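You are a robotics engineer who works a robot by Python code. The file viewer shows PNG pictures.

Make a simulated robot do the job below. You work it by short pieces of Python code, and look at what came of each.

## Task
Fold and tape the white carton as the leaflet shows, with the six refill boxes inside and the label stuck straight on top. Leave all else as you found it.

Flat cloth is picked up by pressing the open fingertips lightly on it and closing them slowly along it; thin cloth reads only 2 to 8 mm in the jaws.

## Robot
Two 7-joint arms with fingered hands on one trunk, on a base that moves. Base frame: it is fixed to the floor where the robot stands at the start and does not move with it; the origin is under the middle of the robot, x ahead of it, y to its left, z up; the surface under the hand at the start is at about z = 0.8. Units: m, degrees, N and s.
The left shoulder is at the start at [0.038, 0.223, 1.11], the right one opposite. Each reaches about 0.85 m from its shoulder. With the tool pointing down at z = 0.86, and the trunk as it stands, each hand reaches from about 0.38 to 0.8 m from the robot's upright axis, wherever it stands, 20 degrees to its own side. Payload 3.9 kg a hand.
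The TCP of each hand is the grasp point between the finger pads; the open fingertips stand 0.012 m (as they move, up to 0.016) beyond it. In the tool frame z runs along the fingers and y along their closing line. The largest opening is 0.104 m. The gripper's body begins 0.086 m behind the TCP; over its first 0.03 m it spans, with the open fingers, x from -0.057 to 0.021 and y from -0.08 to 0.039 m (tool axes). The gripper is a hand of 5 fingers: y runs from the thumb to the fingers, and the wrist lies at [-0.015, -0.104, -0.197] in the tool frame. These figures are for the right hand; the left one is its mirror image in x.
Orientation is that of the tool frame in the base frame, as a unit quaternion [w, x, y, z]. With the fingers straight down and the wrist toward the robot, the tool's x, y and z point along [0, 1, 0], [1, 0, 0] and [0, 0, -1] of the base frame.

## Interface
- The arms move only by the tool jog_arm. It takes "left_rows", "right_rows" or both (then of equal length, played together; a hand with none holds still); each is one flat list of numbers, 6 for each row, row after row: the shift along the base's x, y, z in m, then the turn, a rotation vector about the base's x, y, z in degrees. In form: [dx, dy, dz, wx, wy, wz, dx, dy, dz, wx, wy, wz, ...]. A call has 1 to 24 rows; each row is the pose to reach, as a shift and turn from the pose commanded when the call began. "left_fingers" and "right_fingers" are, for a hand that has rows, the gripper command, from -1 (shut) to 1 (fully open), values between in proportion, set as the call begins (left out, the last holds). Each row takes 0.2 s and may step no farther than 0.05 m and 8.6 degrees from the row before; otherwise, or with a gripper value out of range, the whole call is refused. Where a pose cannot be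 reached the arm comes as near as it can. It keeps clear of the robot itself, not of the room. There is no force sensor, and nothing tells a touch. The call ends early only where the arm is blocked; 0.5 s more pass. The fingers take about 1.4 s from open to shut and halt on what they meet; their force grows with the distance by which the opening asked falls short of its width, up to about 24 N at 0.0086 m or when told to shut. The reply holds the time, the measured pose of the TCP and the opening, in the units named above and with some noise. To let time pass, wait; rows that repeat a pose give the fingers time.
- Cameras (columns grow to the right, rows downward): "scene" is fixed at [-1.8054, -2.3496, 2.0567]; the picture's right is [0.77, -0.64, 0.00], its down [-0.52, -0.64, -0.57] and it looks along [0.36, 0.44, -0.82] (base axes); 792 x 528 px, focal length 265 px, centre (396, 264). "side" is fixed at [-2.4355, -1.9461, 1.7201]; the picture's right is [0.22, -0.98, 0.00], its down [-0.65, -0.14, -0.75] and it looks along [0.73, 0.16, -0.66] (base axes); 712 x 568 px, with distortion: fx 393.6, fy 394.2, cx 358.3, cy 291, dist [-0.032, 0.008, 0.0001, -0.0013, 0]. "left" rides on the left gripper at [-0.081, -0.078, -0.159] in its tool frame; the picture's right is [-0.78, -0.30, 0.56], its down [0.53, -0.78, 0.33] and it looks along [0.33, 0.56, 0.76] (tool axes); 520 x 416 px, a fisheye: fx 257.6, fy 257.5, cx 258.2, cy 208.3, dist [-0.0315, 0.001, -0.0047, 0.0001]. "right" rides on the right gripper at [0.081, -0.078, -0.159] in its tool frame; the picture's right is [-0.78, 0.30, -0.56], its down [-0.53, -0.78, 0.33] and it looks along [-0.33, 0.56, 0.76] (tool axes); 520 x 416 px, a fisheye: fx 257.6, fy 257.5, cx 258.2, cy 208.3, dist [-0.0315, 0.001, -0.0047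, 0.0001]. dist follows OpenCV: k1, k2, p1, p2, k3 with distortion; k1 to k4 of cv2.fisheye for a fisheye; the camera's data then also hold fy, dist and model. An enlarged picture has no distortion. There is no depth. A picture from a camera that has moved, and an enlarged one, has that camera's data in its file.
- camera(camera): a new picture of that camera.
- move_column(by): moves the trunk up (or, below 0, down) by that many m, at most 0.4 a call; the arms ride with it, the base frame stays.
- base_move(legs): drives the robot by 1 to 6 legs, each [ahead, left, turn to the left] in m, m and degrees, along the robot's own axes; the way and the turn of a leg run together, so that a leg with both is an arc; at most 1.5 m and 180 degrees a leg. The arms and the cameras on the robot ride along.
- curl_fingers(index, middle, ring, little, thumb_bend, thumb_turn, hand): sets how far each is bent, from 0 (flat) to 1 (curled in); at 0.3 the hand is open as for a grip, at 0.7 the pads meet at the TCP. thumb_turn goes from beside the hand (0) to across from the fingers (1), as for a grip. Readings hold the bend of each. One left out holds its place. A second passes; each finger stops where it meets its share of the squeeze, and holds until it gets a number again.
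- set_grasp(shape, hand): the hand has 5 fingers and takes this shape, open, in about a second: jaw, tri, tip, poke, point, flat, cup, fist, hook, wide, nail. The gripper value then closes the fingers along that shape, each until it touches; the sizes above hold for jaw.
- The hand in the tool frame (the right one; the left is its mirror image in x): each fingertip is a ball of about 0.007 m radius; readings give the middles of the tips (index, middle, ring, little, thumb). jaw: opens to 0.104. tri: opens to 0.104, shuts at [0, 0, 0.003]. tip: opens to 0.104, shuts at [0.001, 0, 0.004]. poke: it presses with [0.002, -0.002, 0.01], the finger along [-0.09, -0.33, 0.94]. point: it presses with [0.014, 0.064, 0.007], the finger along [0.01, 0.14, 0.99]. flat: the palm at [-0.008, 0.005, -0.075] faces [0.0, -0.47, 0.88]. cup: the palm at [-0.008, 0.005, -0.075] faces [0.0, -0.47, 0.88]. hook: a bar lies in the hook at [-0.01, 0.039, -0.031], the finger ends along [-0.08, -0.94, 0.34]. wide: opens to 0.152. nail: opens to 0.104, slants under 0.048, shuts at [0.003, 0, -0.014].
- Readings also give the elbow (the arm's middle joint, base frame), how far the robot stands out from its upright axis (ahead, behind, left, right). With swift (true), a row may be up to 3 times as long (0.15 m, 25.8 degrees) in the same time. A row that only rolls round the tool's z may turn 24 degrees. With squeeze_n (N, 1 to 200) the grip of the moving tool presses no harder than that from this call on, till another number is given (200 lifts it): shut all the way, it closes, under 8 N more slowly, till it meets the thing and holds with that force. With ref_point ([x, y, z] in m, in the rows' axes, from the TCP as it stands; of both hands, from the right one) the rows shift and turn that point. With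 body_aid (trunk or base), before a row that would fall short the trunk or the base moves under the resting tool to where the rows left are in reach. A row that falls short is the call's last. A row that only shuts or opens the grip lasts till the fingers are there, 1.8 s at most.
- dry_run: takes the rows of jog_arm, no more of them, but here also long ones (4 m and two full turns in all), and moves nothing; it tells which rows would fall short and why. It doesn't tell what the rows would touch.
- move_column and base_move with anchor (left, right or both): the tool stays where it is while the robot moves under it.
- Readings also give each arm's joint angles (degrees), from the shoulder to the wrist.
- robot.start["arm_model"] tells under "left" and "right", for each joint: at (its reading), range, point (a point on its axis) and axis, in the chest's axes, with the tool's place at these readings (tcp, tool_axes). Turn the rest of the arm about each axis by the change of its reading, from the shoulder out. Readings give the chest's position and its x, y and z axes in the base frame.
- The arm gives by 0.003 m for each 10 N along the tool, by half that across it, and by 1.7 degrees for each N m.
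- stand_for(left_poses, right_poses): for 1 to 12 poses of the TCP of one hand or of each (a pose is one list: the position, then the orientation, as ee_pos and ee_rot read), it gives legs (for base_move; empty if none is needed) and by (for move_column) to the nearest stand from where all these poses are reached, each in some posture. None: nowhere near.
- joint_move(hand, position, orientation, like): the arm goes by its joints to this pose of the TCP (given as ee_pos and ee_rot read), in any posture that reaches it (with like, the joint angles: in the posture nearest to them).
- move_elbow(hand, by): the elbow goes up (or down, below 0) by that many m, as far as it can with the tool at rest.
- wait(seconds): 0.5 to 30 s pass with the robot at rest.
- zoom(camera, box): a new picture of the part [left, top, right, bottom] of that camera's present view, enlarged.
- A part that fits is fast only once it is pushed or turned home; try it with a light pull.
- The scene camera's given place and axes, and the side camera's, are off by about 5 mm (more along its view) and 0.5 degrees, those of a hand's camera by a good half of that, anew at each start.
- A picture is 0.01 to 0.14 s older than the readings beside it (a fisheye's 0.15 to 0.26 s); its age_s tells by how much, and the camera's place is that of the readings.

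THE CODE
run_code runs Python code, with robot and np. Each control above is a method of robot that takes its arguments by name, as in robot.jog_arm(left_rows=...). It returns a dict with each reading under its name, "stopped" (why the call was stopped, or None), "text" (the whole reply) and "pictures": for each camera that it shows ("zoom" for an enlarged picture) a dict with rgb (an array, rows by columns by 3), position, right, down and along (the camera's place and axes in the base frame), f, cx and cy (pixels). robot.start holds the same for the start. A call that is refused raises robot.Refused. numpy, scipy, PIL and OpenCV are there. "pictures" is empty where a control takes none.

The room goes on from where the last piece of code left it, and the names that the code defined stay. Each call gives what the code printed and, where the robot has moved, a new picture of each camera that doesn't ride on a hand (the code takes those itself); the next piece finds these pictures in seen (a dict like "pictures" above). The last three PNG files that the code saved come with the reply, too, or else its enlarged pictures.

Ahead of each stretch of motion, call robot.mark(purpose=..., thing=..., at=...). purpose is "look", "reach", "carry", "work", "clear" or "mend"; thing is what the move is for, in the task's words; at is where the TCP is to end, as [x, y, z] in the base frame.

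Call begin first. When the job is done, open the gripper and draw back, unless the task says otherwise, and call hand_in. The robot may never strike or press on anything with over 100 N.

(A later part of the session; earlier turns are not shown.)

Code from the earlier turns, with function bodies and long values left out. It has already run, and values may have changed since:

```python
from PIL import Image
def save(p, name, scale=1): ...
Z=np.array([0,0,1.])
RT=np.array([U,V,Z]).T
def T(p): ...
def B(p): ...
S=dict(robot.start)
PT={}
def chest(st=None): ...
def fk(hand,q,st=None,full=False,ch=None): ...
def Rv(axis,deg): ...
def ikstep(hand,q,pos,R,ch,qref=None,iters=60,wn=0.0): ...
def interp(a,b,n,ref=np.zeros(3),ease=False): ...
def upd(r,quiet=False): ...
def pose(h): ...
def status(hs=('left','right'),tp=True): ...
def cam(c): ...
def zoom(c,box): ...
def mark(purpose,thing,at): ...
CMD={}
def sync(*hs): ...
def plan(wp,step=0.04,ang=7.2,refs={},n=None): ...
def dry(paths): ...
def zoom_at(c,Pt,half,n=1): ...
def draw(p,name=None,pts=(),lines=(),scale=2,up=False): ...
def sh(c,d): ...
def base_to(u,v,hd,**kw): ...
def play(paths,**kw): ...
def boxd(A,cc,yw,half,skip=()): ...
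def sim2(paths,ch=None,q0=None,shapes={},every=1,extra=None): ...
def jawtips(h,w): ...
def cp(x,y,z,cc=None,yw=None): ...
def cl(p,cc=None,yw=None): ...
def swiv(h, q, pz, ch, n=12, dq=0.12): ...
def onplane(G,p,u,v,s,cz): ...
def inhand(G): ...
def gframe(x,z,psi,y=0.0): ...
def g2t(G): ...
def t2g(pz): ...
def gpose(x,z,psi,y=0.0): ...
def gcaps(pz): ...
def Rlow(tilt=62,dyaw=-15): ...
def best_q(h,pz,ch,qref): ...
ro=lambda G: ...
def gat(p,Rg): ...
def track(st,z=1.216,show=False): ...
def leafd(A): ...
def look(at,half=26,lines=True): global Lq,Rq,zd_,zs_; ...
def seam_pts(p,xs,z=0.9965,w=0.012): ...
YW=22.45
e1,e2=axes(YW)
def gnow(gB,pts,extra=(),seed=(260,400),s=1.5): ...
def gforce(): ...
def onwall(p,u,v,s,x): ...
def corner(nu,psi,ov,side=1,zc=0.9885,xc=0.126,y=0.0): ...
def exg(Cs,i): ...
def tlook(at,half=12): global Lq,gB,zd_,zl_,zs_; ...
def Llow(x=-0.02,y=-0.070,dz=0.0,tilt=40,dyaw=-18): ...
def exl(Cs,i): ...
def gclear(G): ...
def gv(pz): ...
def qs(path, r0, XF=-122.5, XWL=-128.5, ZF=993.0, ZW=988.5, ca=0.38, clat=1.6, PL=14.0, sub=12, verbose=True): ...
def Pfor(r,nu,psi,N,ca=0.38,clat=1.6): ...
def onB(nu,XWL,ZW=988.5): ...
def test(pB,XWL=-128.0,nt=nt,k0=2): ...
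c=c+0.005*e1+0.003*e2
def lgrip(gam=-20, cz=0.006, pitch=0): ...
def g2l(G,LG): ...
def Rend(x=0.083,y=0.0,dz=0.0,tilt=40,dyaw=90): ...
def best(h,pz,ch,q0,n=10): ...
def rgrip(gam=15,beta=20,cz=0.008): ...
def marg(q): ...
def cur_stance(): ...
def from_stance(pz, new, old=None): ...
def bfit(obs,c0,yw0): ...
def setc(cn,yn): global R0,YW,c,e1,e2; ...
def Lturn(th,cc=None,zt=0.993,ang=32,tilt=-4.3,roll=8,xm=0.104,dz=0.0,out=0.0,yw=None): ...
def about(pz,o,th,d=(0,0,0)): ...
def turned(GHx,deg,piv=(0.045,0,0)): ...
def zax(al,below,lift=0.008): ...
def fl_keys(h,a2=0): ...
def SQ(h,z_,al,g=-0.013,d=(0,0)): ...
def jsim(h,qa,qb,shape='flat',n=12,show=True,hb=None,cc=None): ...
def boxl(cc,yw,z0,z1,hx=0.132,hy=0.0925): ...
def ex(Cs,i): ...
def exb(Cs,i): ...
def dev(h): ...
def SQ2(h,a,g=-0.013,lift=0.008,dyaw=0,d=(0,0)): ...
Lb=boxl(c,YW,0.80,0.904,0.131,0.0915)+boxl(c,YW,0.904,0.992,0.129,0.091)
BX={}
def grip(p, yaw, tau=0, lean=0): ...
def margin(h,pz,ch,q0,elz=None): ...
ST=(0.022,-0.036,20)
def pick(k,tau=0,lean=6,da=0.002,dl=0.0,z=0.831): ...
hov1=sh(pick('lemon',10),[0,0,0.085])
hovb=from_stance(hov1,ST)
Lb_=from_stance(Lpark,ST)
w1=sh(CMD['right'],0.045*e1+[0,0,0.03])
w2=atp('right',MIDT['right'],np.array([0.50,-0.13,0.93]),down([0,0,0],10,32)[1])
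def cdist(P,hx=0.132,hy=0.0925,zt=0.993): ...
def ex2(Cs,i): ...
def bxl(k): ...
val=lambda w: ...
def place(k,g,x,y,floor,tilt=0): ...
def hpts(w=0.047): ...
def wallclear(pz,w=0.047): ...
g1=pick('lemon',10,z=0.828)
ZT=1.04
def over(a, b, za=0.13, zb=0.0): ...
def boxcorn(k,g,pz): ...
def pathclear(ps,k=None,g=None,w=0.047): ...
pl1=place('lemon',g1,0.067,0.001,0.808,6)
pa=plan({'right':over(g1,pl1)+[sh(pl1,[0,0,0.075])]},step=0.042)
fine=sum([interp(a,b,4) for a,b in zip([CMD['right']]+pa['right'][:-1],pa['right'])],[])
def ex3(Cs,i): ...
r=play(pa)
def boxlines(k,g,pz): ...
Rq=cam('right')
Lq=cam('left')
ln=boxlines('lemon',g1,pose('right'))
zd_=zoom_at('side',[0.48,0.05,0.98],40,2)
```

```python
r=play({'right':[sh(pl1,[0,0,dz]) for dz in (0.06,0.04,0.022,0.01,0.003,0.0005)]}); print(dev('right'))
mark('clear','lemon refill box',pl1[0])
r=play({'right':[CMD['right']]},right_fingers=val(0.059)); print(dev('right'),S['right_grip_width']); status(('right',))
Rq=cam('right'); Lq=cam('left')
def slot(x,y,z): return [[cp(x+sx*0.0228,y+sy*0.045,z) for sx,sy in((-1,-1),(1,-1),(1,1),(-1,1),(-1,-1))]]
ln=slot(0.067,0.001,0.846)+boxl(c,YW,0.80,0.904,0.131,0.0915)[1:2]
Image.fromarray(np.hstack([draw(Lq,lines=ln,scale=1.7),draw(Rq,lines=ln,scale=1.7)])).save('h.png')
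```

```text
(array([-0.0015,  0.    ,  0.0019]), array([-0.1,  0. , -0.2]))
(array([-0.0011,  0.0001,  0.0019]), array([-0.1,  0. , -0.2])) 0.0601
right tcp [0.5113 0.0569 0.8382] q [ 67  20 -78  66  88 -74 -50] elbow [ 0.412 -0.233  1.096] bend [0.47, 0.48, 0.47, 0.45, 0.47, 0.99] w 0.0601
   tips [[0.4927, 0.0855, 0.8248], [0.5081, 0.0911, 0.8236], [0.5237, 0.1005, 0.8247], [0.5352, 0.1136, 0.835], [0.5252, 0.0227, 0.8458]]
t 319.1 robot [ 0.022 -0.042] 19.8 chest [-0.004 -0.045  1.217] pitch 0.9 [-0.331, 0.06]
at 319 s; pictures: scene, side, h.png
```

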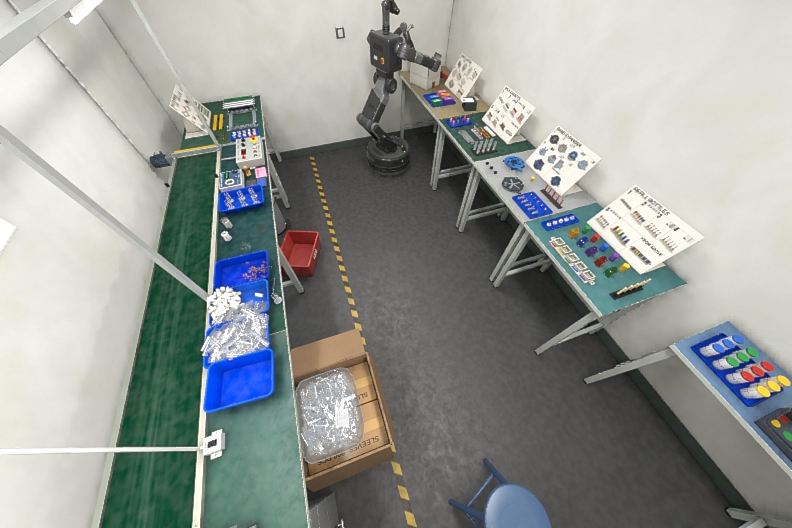

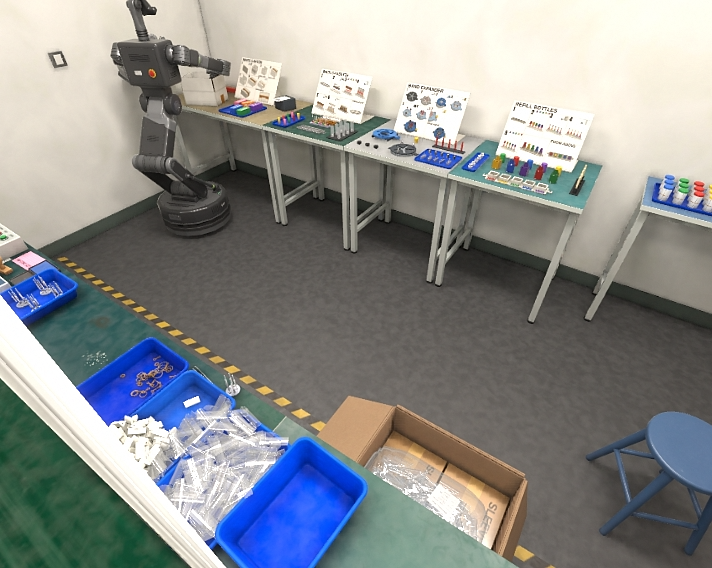

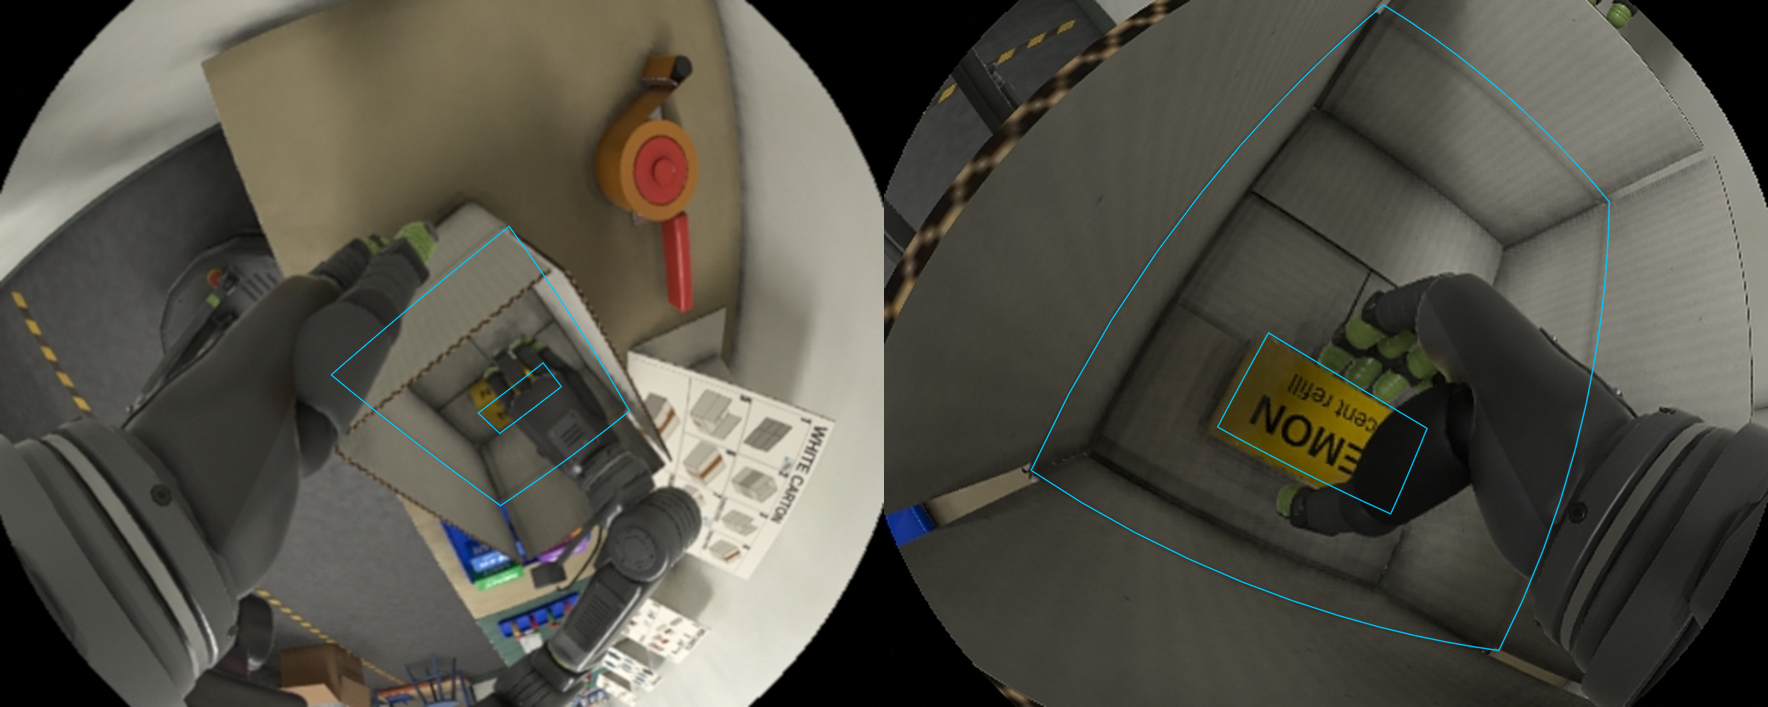

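```python
def fetch(k,g,name,w=0.060):
    a=CMD['right']; wp=over(g,a)[::-1]+[g]
    wp[-2]=sh(g,[0,0,0.06])
    pa=plan({'right':wp},step=0.044); ps=pa['right']
    ps=ps[:-1]+[sh(g,[0,0,0.35*(ps[-2][0][2]-g[0][2])]),g] if ps[-2][0][2]-g[0][2]>0.012 else ps
    fine=sum([interp(x,y,4) for x,y in zip([a]+ps[:-1],ps)],[]); print('rows',len(ps),pathclear(fine,w=0.058))
    mark('reach',name,g[0]); r=play({'right':ps},right_fingers=val(w),squeeze_n=10); print('at box',dev('right'))
    if r.get('stopped') or abs(dev('right')[0][2])>0.003: return False
    return True
def shut():
    r=play({'right':[CMD['right']]},right_fingers=-1); print('shut',dev('right'),S['right_grip_width'],S['right_bend']); return 0.040<S['right_grip_width']<0.050
g2=pick('peach',2,da=0.0,z=0.829)
ok=fetch('peach',g2,'peach refill box')
if ok: ok=shut()
status(('right',))
Rq=cam('right'); Lq=cam('left')
Image.fromarray(np.hstack([draw(Lq,lines=slot(0.067,0.001,0.846),scale=1.7),draw(Rq,lines=[bxl(k) for k in BX if k!='lemon'],scale=1.7)])).save('h.png')
```

```text
rows 18 ((10, 'R', 17, 0), (999,))
at box (array([-0.0002,  0.0002,  0.0026]), array([ 0. , -0.1,  0.2]))
shut (array([-0.0001,  0.0002,  0.0024]), array([ 0. , -0.1,  0.2])) 0.0415 [0.54, 0.54, 0.55, 0.58, 0.55, 1.0]
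right tcp [ 0.5483 -0.2694  0.8314] q [ 48  75 -71  89 111 -42 -45] elbow [ 0.292 -0.509  1.152] bend [0.54, 0.54, 0.55, 0.58, 0.55, 1.0] w 0.0415
   tips [[0.5561, -0.241, 0.827], [0.5707, -0.2504, 0.8251], [0.5849, -0.2581, 0.828], [0.5997, -0.2677, 0.8386], [0.5332, -0.2958, 0.8292]]
t 325.2 robot [ 0.022 -0.042] 19.8 chest [-0.002 -0.049  1.215] pitch 0.9 [-0.331, 0.06]
at 325 s; pictures: scene, side, h.png
```

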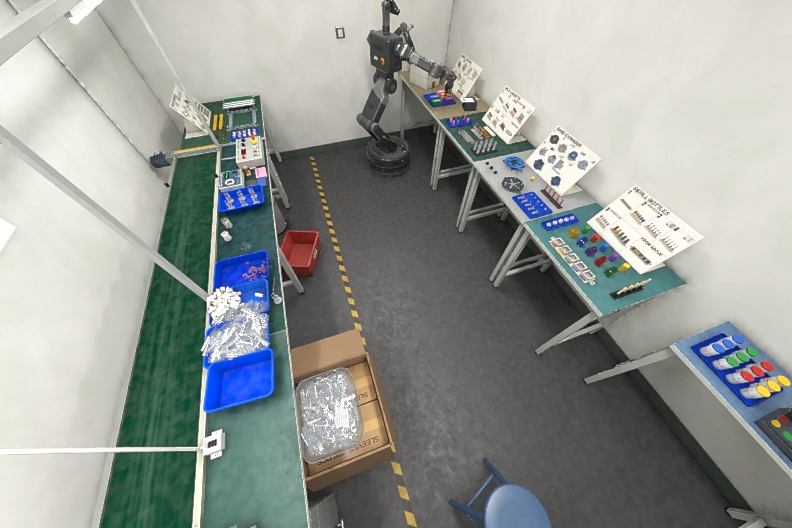

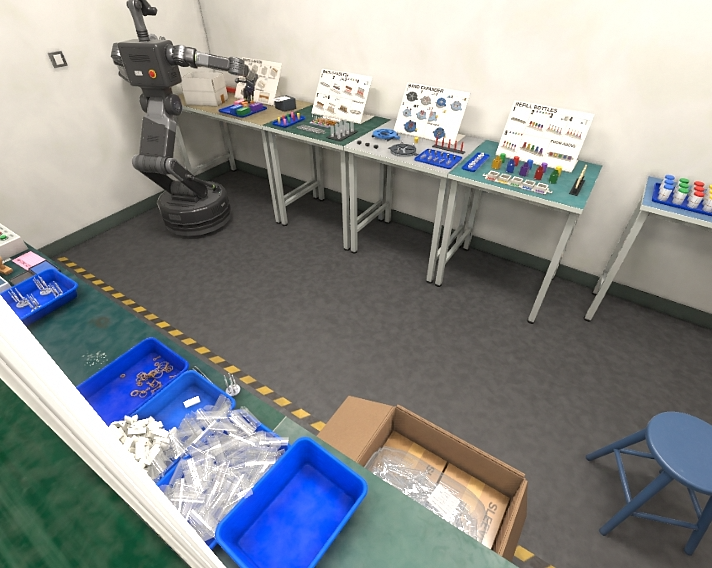

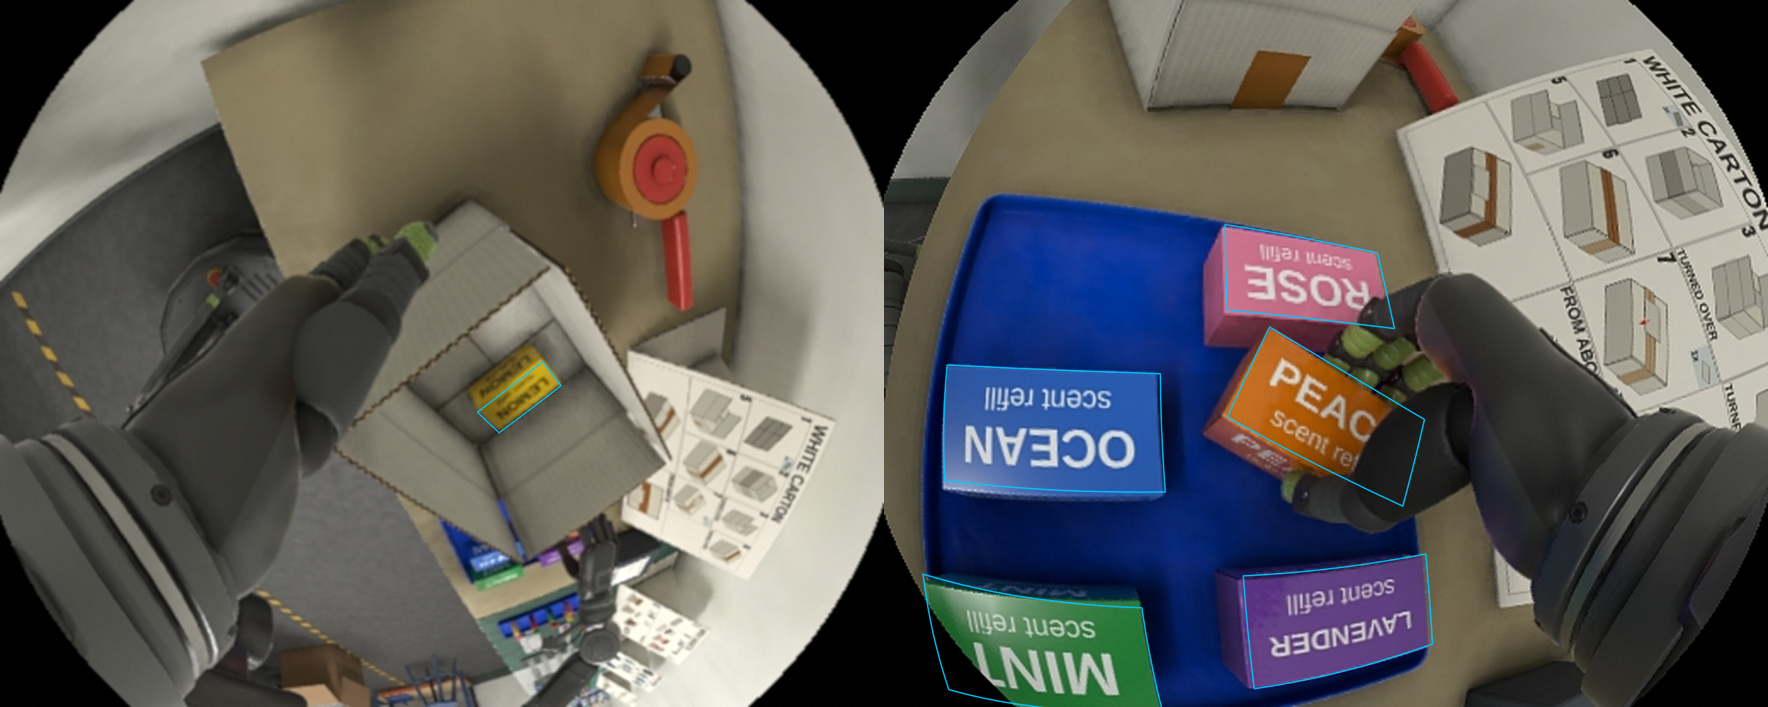

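```python
def put(k,name,x,y,floor,tilt=0,wopen=0.055):
    g=pose('right'); pl=sh(place(k,g,x,y,floor,tilt),[0,0,-0.001]); a=CMD['right']
    ps=plan({'right':over(a,pl)+[sh(pl,[0,0,0.004])]},step=0.042)['right']+[pl]
    fine=sum([interp(x_,y_,4) for x_,y_ in zip([a]+ps[:-1],ps)],[]); pc_=pathclear(fine,k,g); print('rows',len(ps),pc_,cl(pl[0]).round(4))
    if pc_[0][0]<-1 or pc_[1][0]<8: print('too close'); return False
    mark('carry',name,pl[0]); r=play({'right':ps}); print('down',dev('right'),S['right_grip_width'],'elbow',T(S['right_elbow']).round(3))
    if r.get('stopped') or np.linalg.norm(dev('right')[0])>0.005 or S['right_grip_width']<0.035: return False
    mark('clear',name,pl[0]); r=play({'right':[pl]},right_fingers=val(wopen)); print('open',dev('right'),S['right_grip_width']); return True
def peek(ln):
    global Rq,Lq
    Rq=cam('right'); Lq=cam('left'); ln=ln+boxl(c,YW,0.80,0.904,0.131,0.0915)[1:2]
    Image.fromarray(np.hstack([draw(Lq,lines=ln,scale=1.7),draw(Rq,lines=ln,scale=1.7)])).save('h.png')
ok=put('peach','peach refill box',0.0,0.002,0.8045)
peek(slot(0.067,0.001,0.846)+slot(0,0.002,0.843))
```

```text
rows 20 ((4, 'F', 53, 79), (29, 45)) [-0.0001  0.0018  0.8324]
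down (array([-0.001 , -0.0009,  0.001 ]), array([0. , 0.1, 0.1])) 0.0404 elbow [ 0.403 -0.222  1.07 ]
open (array([-0.0011, -0.0011,  0.0011]), array([0. , 0.1, 0.1])) 0.0569
at 332 s; pictures: scene, side, h.png
```

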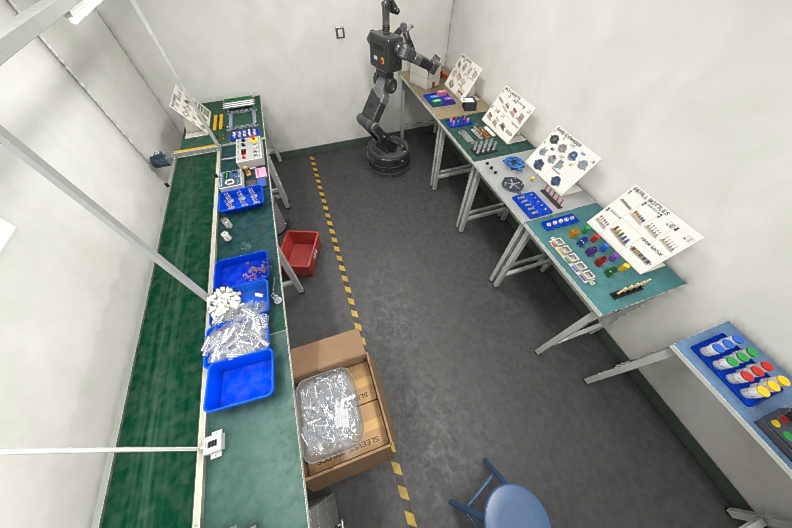

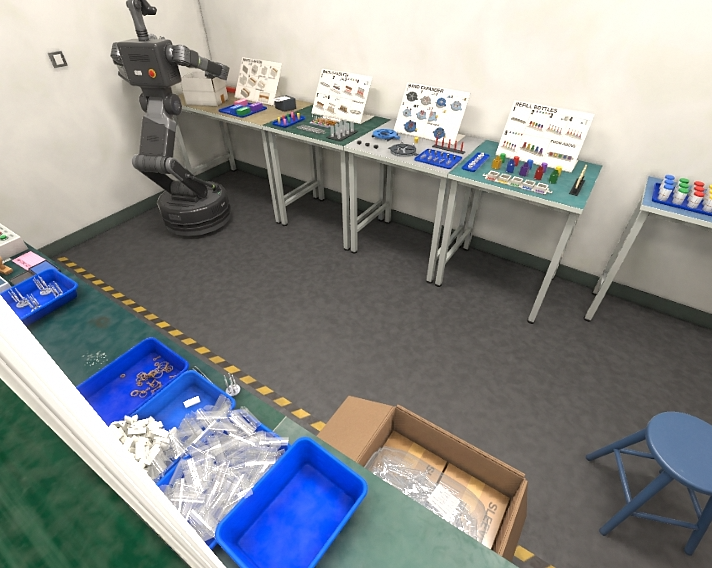

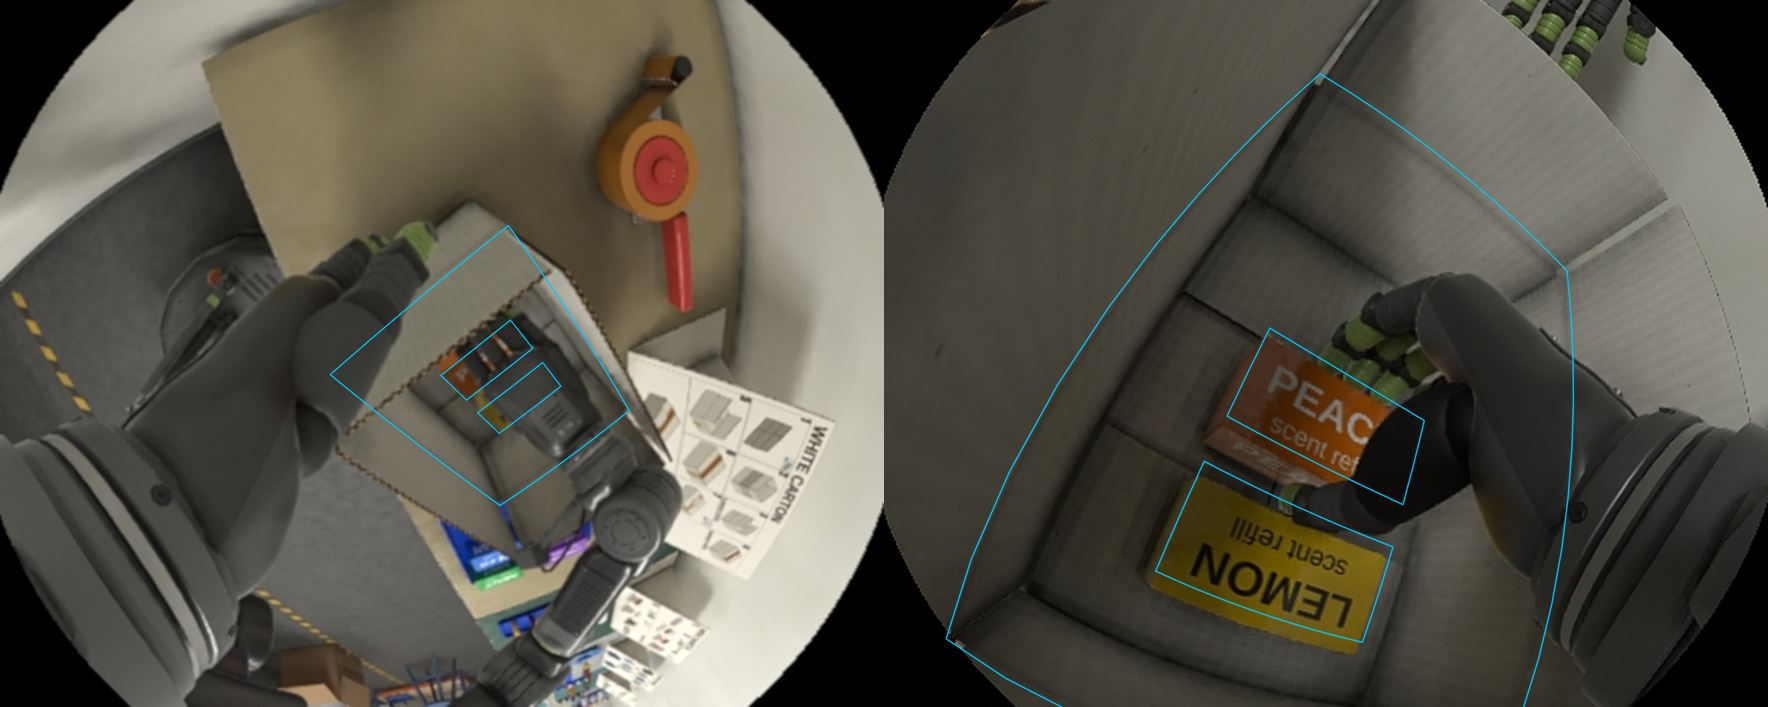

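```python
g3=pick('rose',-1,da=0.001,z=0.828)
ok=fetch('rose',g3,'rose refill box')
if ok: ok=shut()
status(('right',),tp=False)
Rq=cam('right'); Lq=cam('left')
Image.fromarray(np.hstack([draw(Lq,lines=slot(0.067,0.001,0.846)+slot(0,0.002,0.843),scale=1.7),draw(Rq,lines=[bxl(k) for k in BX if k not in('lemon','peach')],scale=1.7)])).save('h.png')
```

```text
rows 18 ((7, 'F', 53, 0), (999,))
at box (array([-0.0006,  0.0009,  0.0016]), array([-0. ,  0.2, -0.1]))
shut (array([-0.0004,  0.0008,  0.0016]), array([-0. ,  0.2, -0.1])) 0.0406 [0.54, 0.55, 0.56, 0.58, 0.53, 1.0]
right tcp [ 0.545  -0.1974  0.8296] q [ 48  61 -63  78 112 -62 -68] elbow [ 0.331 -0.458  1.105] bend [0.54, 0.55, 0.56, 0.58, 0.53, 1.0] w 0.0406
t 337.9 robot [ 0.022 -0.042] 19.8 chest [-0.003 -0.049  1.218] pitch 0.9 [-0.331, 0.06]
at 338 s; pictures: scene, side, h.png
```

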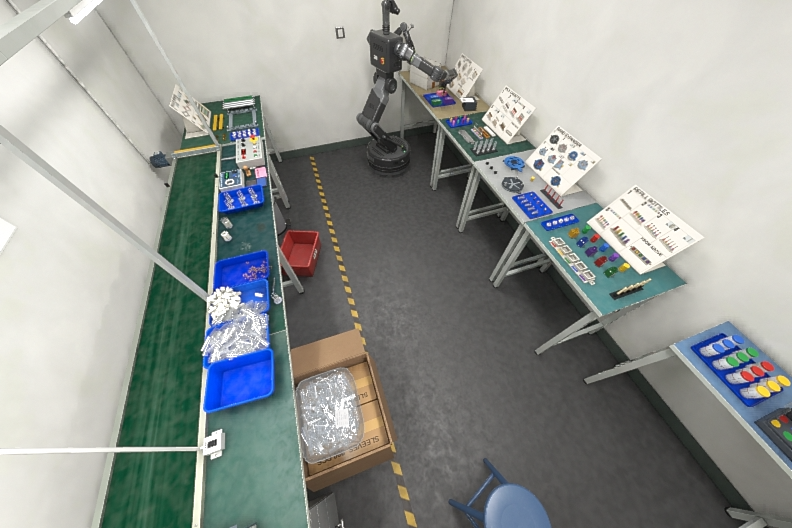

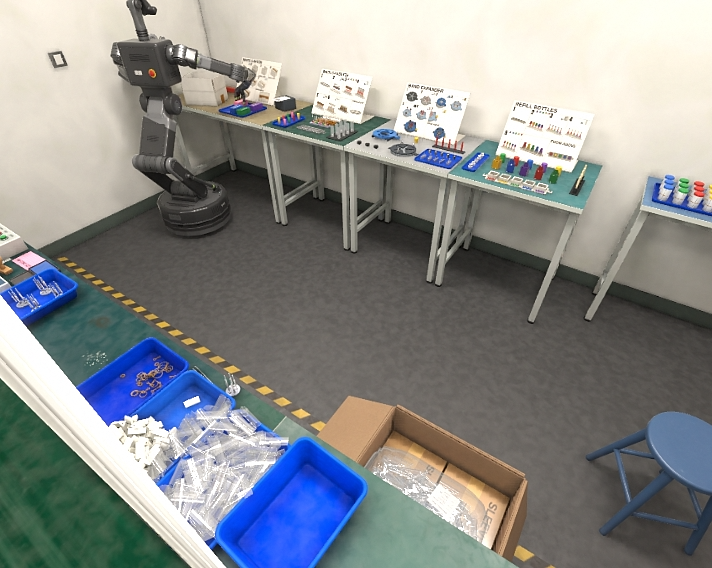

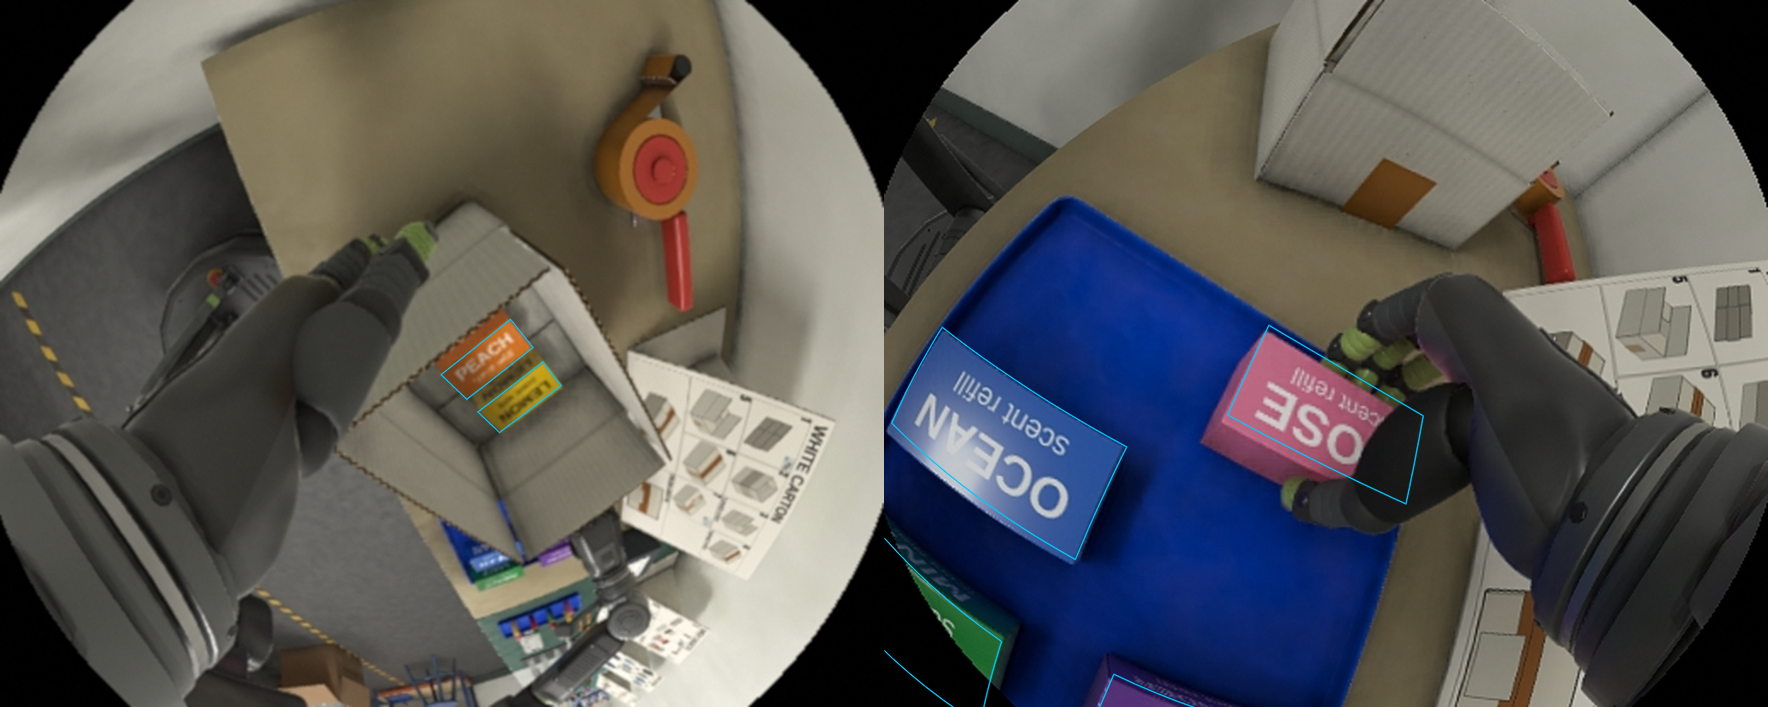

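```python
g=pose('right'); pl=place('rose',g,-0.063,0.001,0.8075)
ps=plan({'right':over(CMD['right'],pl)+[pl]},step=0.042)['right']
def fclear(q,ch=None):
    Pj=[T(x) for x in fk('right',q,full=True,ch=ch or chest())[2]]; pts=np.array([cl(p) for p in np.linspace(Pj[5],Pj[3],30)])
    o=[]
    for ax,v_,top,oth,half in((0,0.129,0.989,1,0.091),(1,-0.091,0.993,0,0.13),(1,0.091,0.993,0,0.13)):
        o.append(round(np.sqrt((pts[:,ax]-v_)**2+np.maximum(pts[:,2]-top,0)**2+np.maximum(np.abs(pts[:,oth])-half,0)**2).min(),3))
    return o,Pj[3].round(3)
q=sim2({'right':ps},shapes={'left':'flat'},every=6)['right']; print('L',fclear(q))
qM,_=ikstep('right',[60,20,-70,66,85,-70,-55],B(cp(0,0.002,0.833)),RT@grip([0,0,0],YW,2,6)[1],chest())
for qq in swiv('right',qM,grip(cp(0,0.002,0.833),YW,2,6),chest(),n=4): print('M',fclear(qq))
```

```text
0 r [ 49  62 -62  80 111 -63 -66] e0.000 el[ 0.33 -0.46  1.11]  | 0.326 upper-upper 
6 r [ 71  53 -60  92 108 -79 -41] e0.000 el[ 0.38 -0.41  1.16]  | 0.321 fing-fing 
12 r [ 78  18 -68  74 101 -77 -36] e0.000 el[ 0.43 -0.22  1.16]  | 0.092 fing-fing 
18 r [ 63   9 -73  56  95 -64 -55] e0.000 el[ 0.39 -0.18  1.07]  | 0.083 fing-palm 
L ([np.float64(0.056), np.float64(0.057), np.float64(0.063)], array([ 0.394, -0.175,  1.069]))
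M ([np.float64(0.05), np.float64(0.085), np.float64(0.065)], array([ 0.415, -0.219,  1.099]))
M ([np.float64(0.05), np.float64(0.081), np.float64(0.065)], array([ 0.411, -0.219,  1.089]))
M ([np.float64(0.049), np.float64(0.077), np.float64(0.065)], array([ 0.406, -0.219,  1.079]))
M ([np.float64(0.048), np.float64(0.073), np.float64(0.065)], array([ 0.401, -0.217,  1.069]))
M ([np.float64(0.047), np.float64(0.069), np.float64(0.065)], array([ 0.396, -0.215,  1.059]))
M ([np.float64(0.045), np.float64(0.064), np.float64(0.065)], array([ 0.39 , -0.213,  1.05 ]))
M ([np.float64(0.044), np.float64(0.06), np.float64(0.065)], array([ 0.384, -0.209,  1.041]))
M ([np.float64(0.042), np.float64(0.055), np.float64(0.065)], array([ 0.377, -0.204,  1.032]))
M ([np.float64(0.041), np.float64(0.05), np.float64(0.065)], array([ 0.37 , -0.199,  1.024]))
at 338 s; pictures: none, as the robot has not moved
```

```python
ok=put('rose','rose refill box',-0.063,0.001,0.8075,wopen=0.054)
peek(slot(0.072,0.001,0.846)+slot(0,0.002,0.843)+slot(-0.063,0.001,0.846))
```

```text
rows 20 ((0, 'F', 53, 79), (27, 30)) [-0.0638  0.0016  0.8336]
down (array([-0.0026, -0.0011,  0.0004]), array([ 0. ,  0.2, -0.2])) 0.0413 elbow [ 0.396 -0.181  1.072]
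open (array([-0.0027, -0.0011,  0.0005]), array([ 0. ,  0.2, -0.2])) 0.0542
at 344 s; pictures: scene, side, h.png
```

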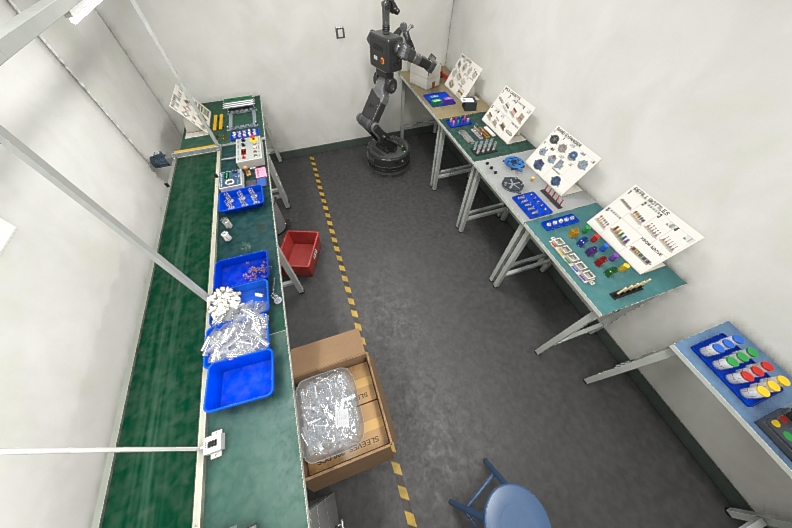

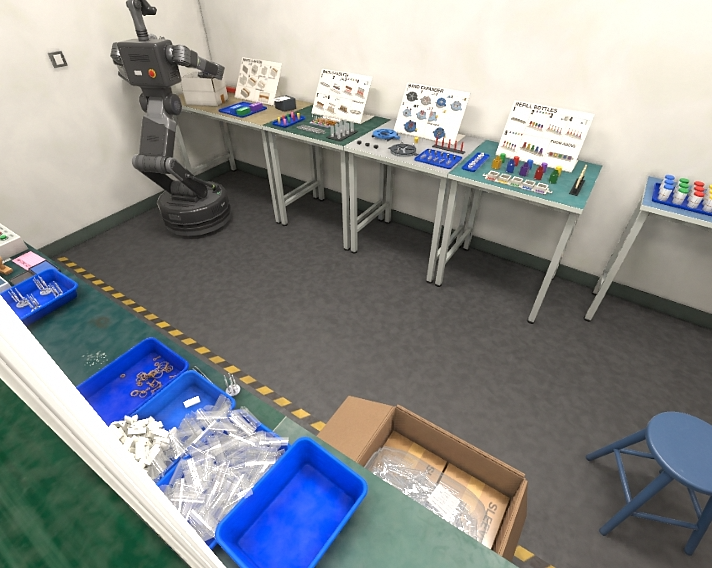

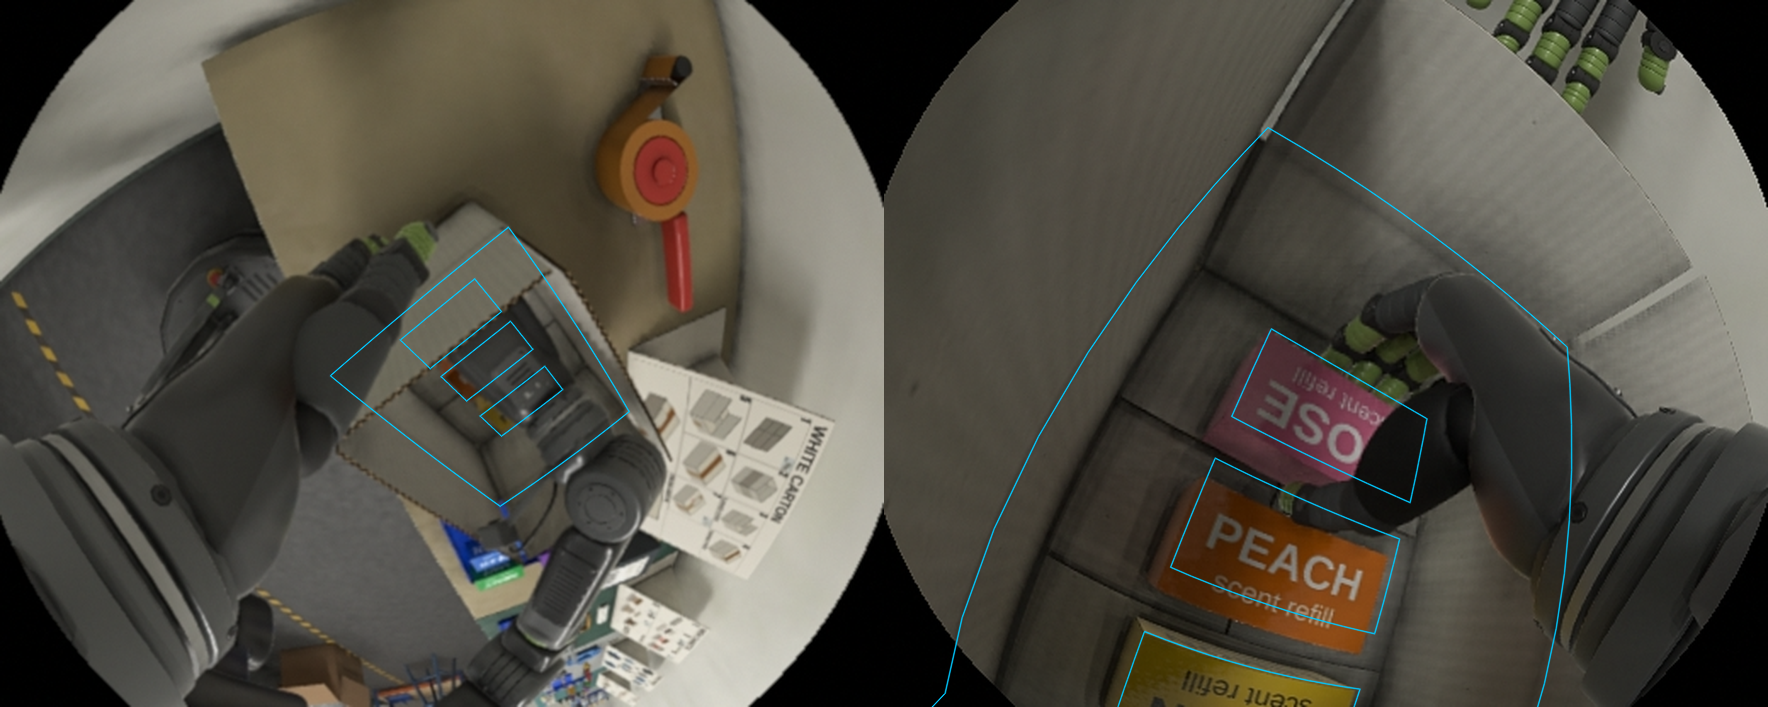

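```python
BX['ocean']=(BX['ocean'][0]+np.array([0,-0.0007,0]),0.5)
g4=pick('ocean',11,da=0.001,z=0.827)
ok=fetch('ocean',g4,'ocean refill box')
if ok: ok=shut()
status(('right',),tp=False)
Rq=cam('right'); Lq=cam('left')
Image.fromarray(np.hstack([draw(Lq,lines=slot(0.072,0.001,0.846)+slot(0.009,0.002,0.843),scale=1.7),draw(Rq,lines=[bxl(k) for k in ('ocean','mint','lav')],scale=1.7)])).save('h.png')
zl_=zoom('left',[245,165,345,265]); draw(zl_,'z.png',lines=slot(0.072,0.001,0.846)+slot(0.009,0.002,0.843),scale=1.5)
```

```text
rows 20 ((-2, 'L', 5, 0), (999,))
at box (array([0.0011, 0.0004, 0.0023]), array([0. , 0.1, 0.1]))
shut (array([0.001 , 0.0009, 0.0022]), array([0. , 0. , 0.1])) 0.0437 [0.53, 0.54, 0.55, 0.57, 0.52, 1.0]
right tcp [ 0.4294 -0.2754  0.8292] q [ 47  82 -74 107 103 -52 -56] elbow [ 0.267 -0.528  1.176] bend [0.53, 0.54, 0.55, 0.57, 0.52, 1.0] w 0.0437
t 350.6 robot [ 0.022 -0.042] 19.8 chest [-0.003 -0.049  1.216] pitch 0.9 [-0.331, 0.06]
at 351 s; pictures: scene, side, h.png, z.png
```

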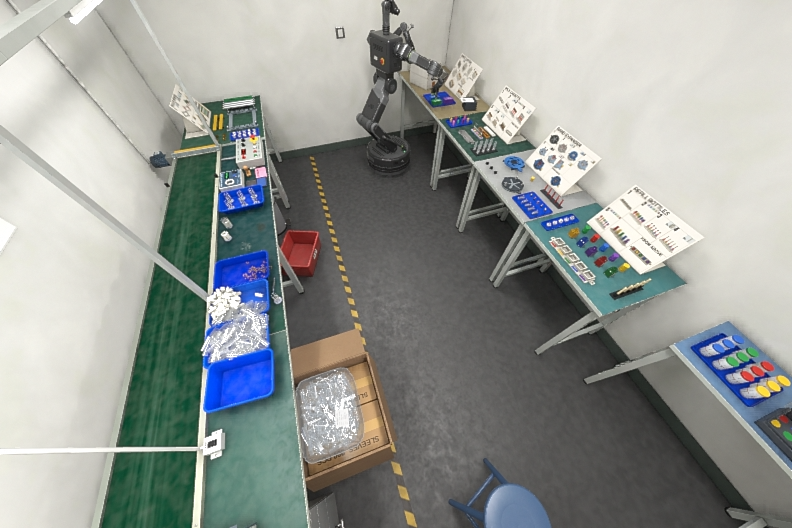

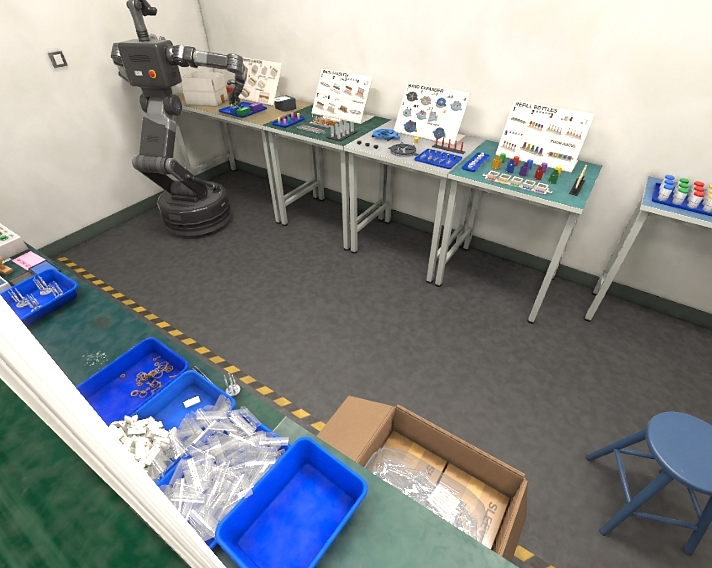

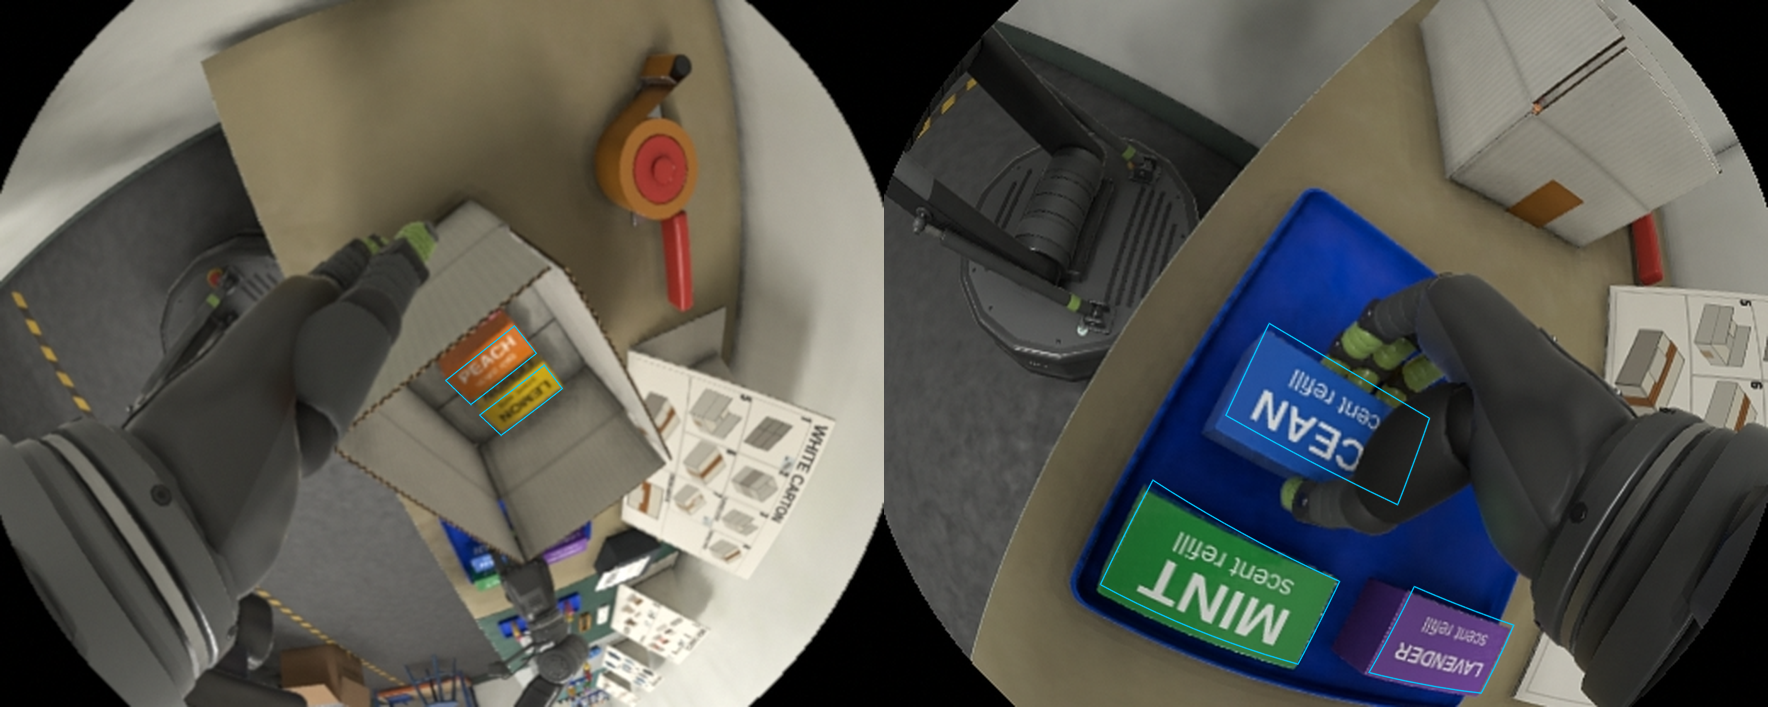

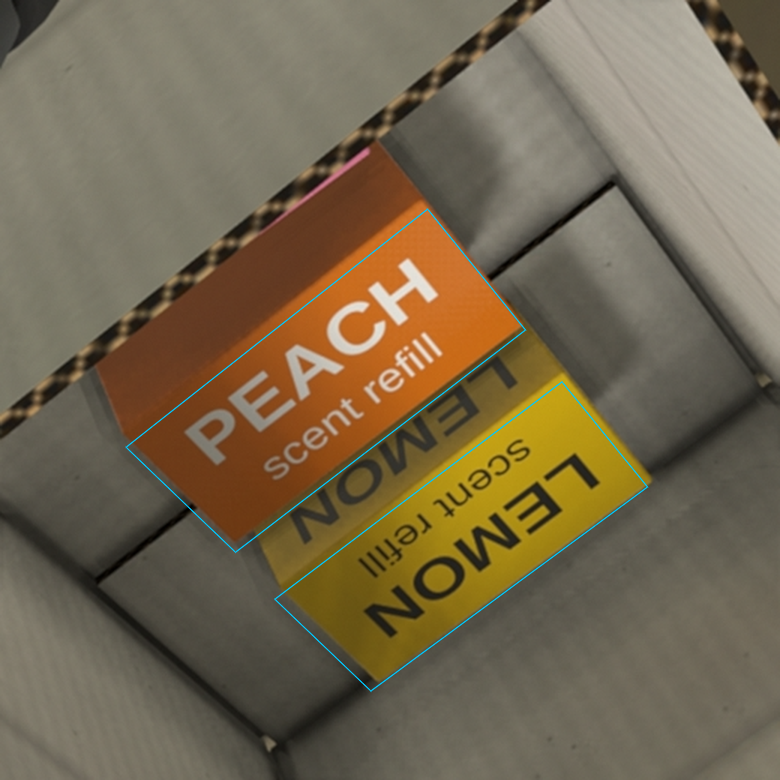

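```python
ok=put('ocean','ocean refill box',0.070,0.003,0.848,wopen=0.059)
peek(slot(0.070,0.003,0.886)+slot(0.006,0.001,0.843)+slot(-0.062,0.0,0.846))
```

```text
rows 18 ((12, 'R', 29, 70), (20, 48)) [0.0692 0.005  0.8737]
down (array([ 0.    , -0.0012, -0.0001]), array([ 0.,  0., -0.])) 0.0409 elbow [ 0.415 -0.255  1.1  ]
open (array([ 0.    , -0.0012,  0.0001]), array([ 0.,  0., -0.])) 0.0603
at 357 s; pictures: scene, side, h.png
```

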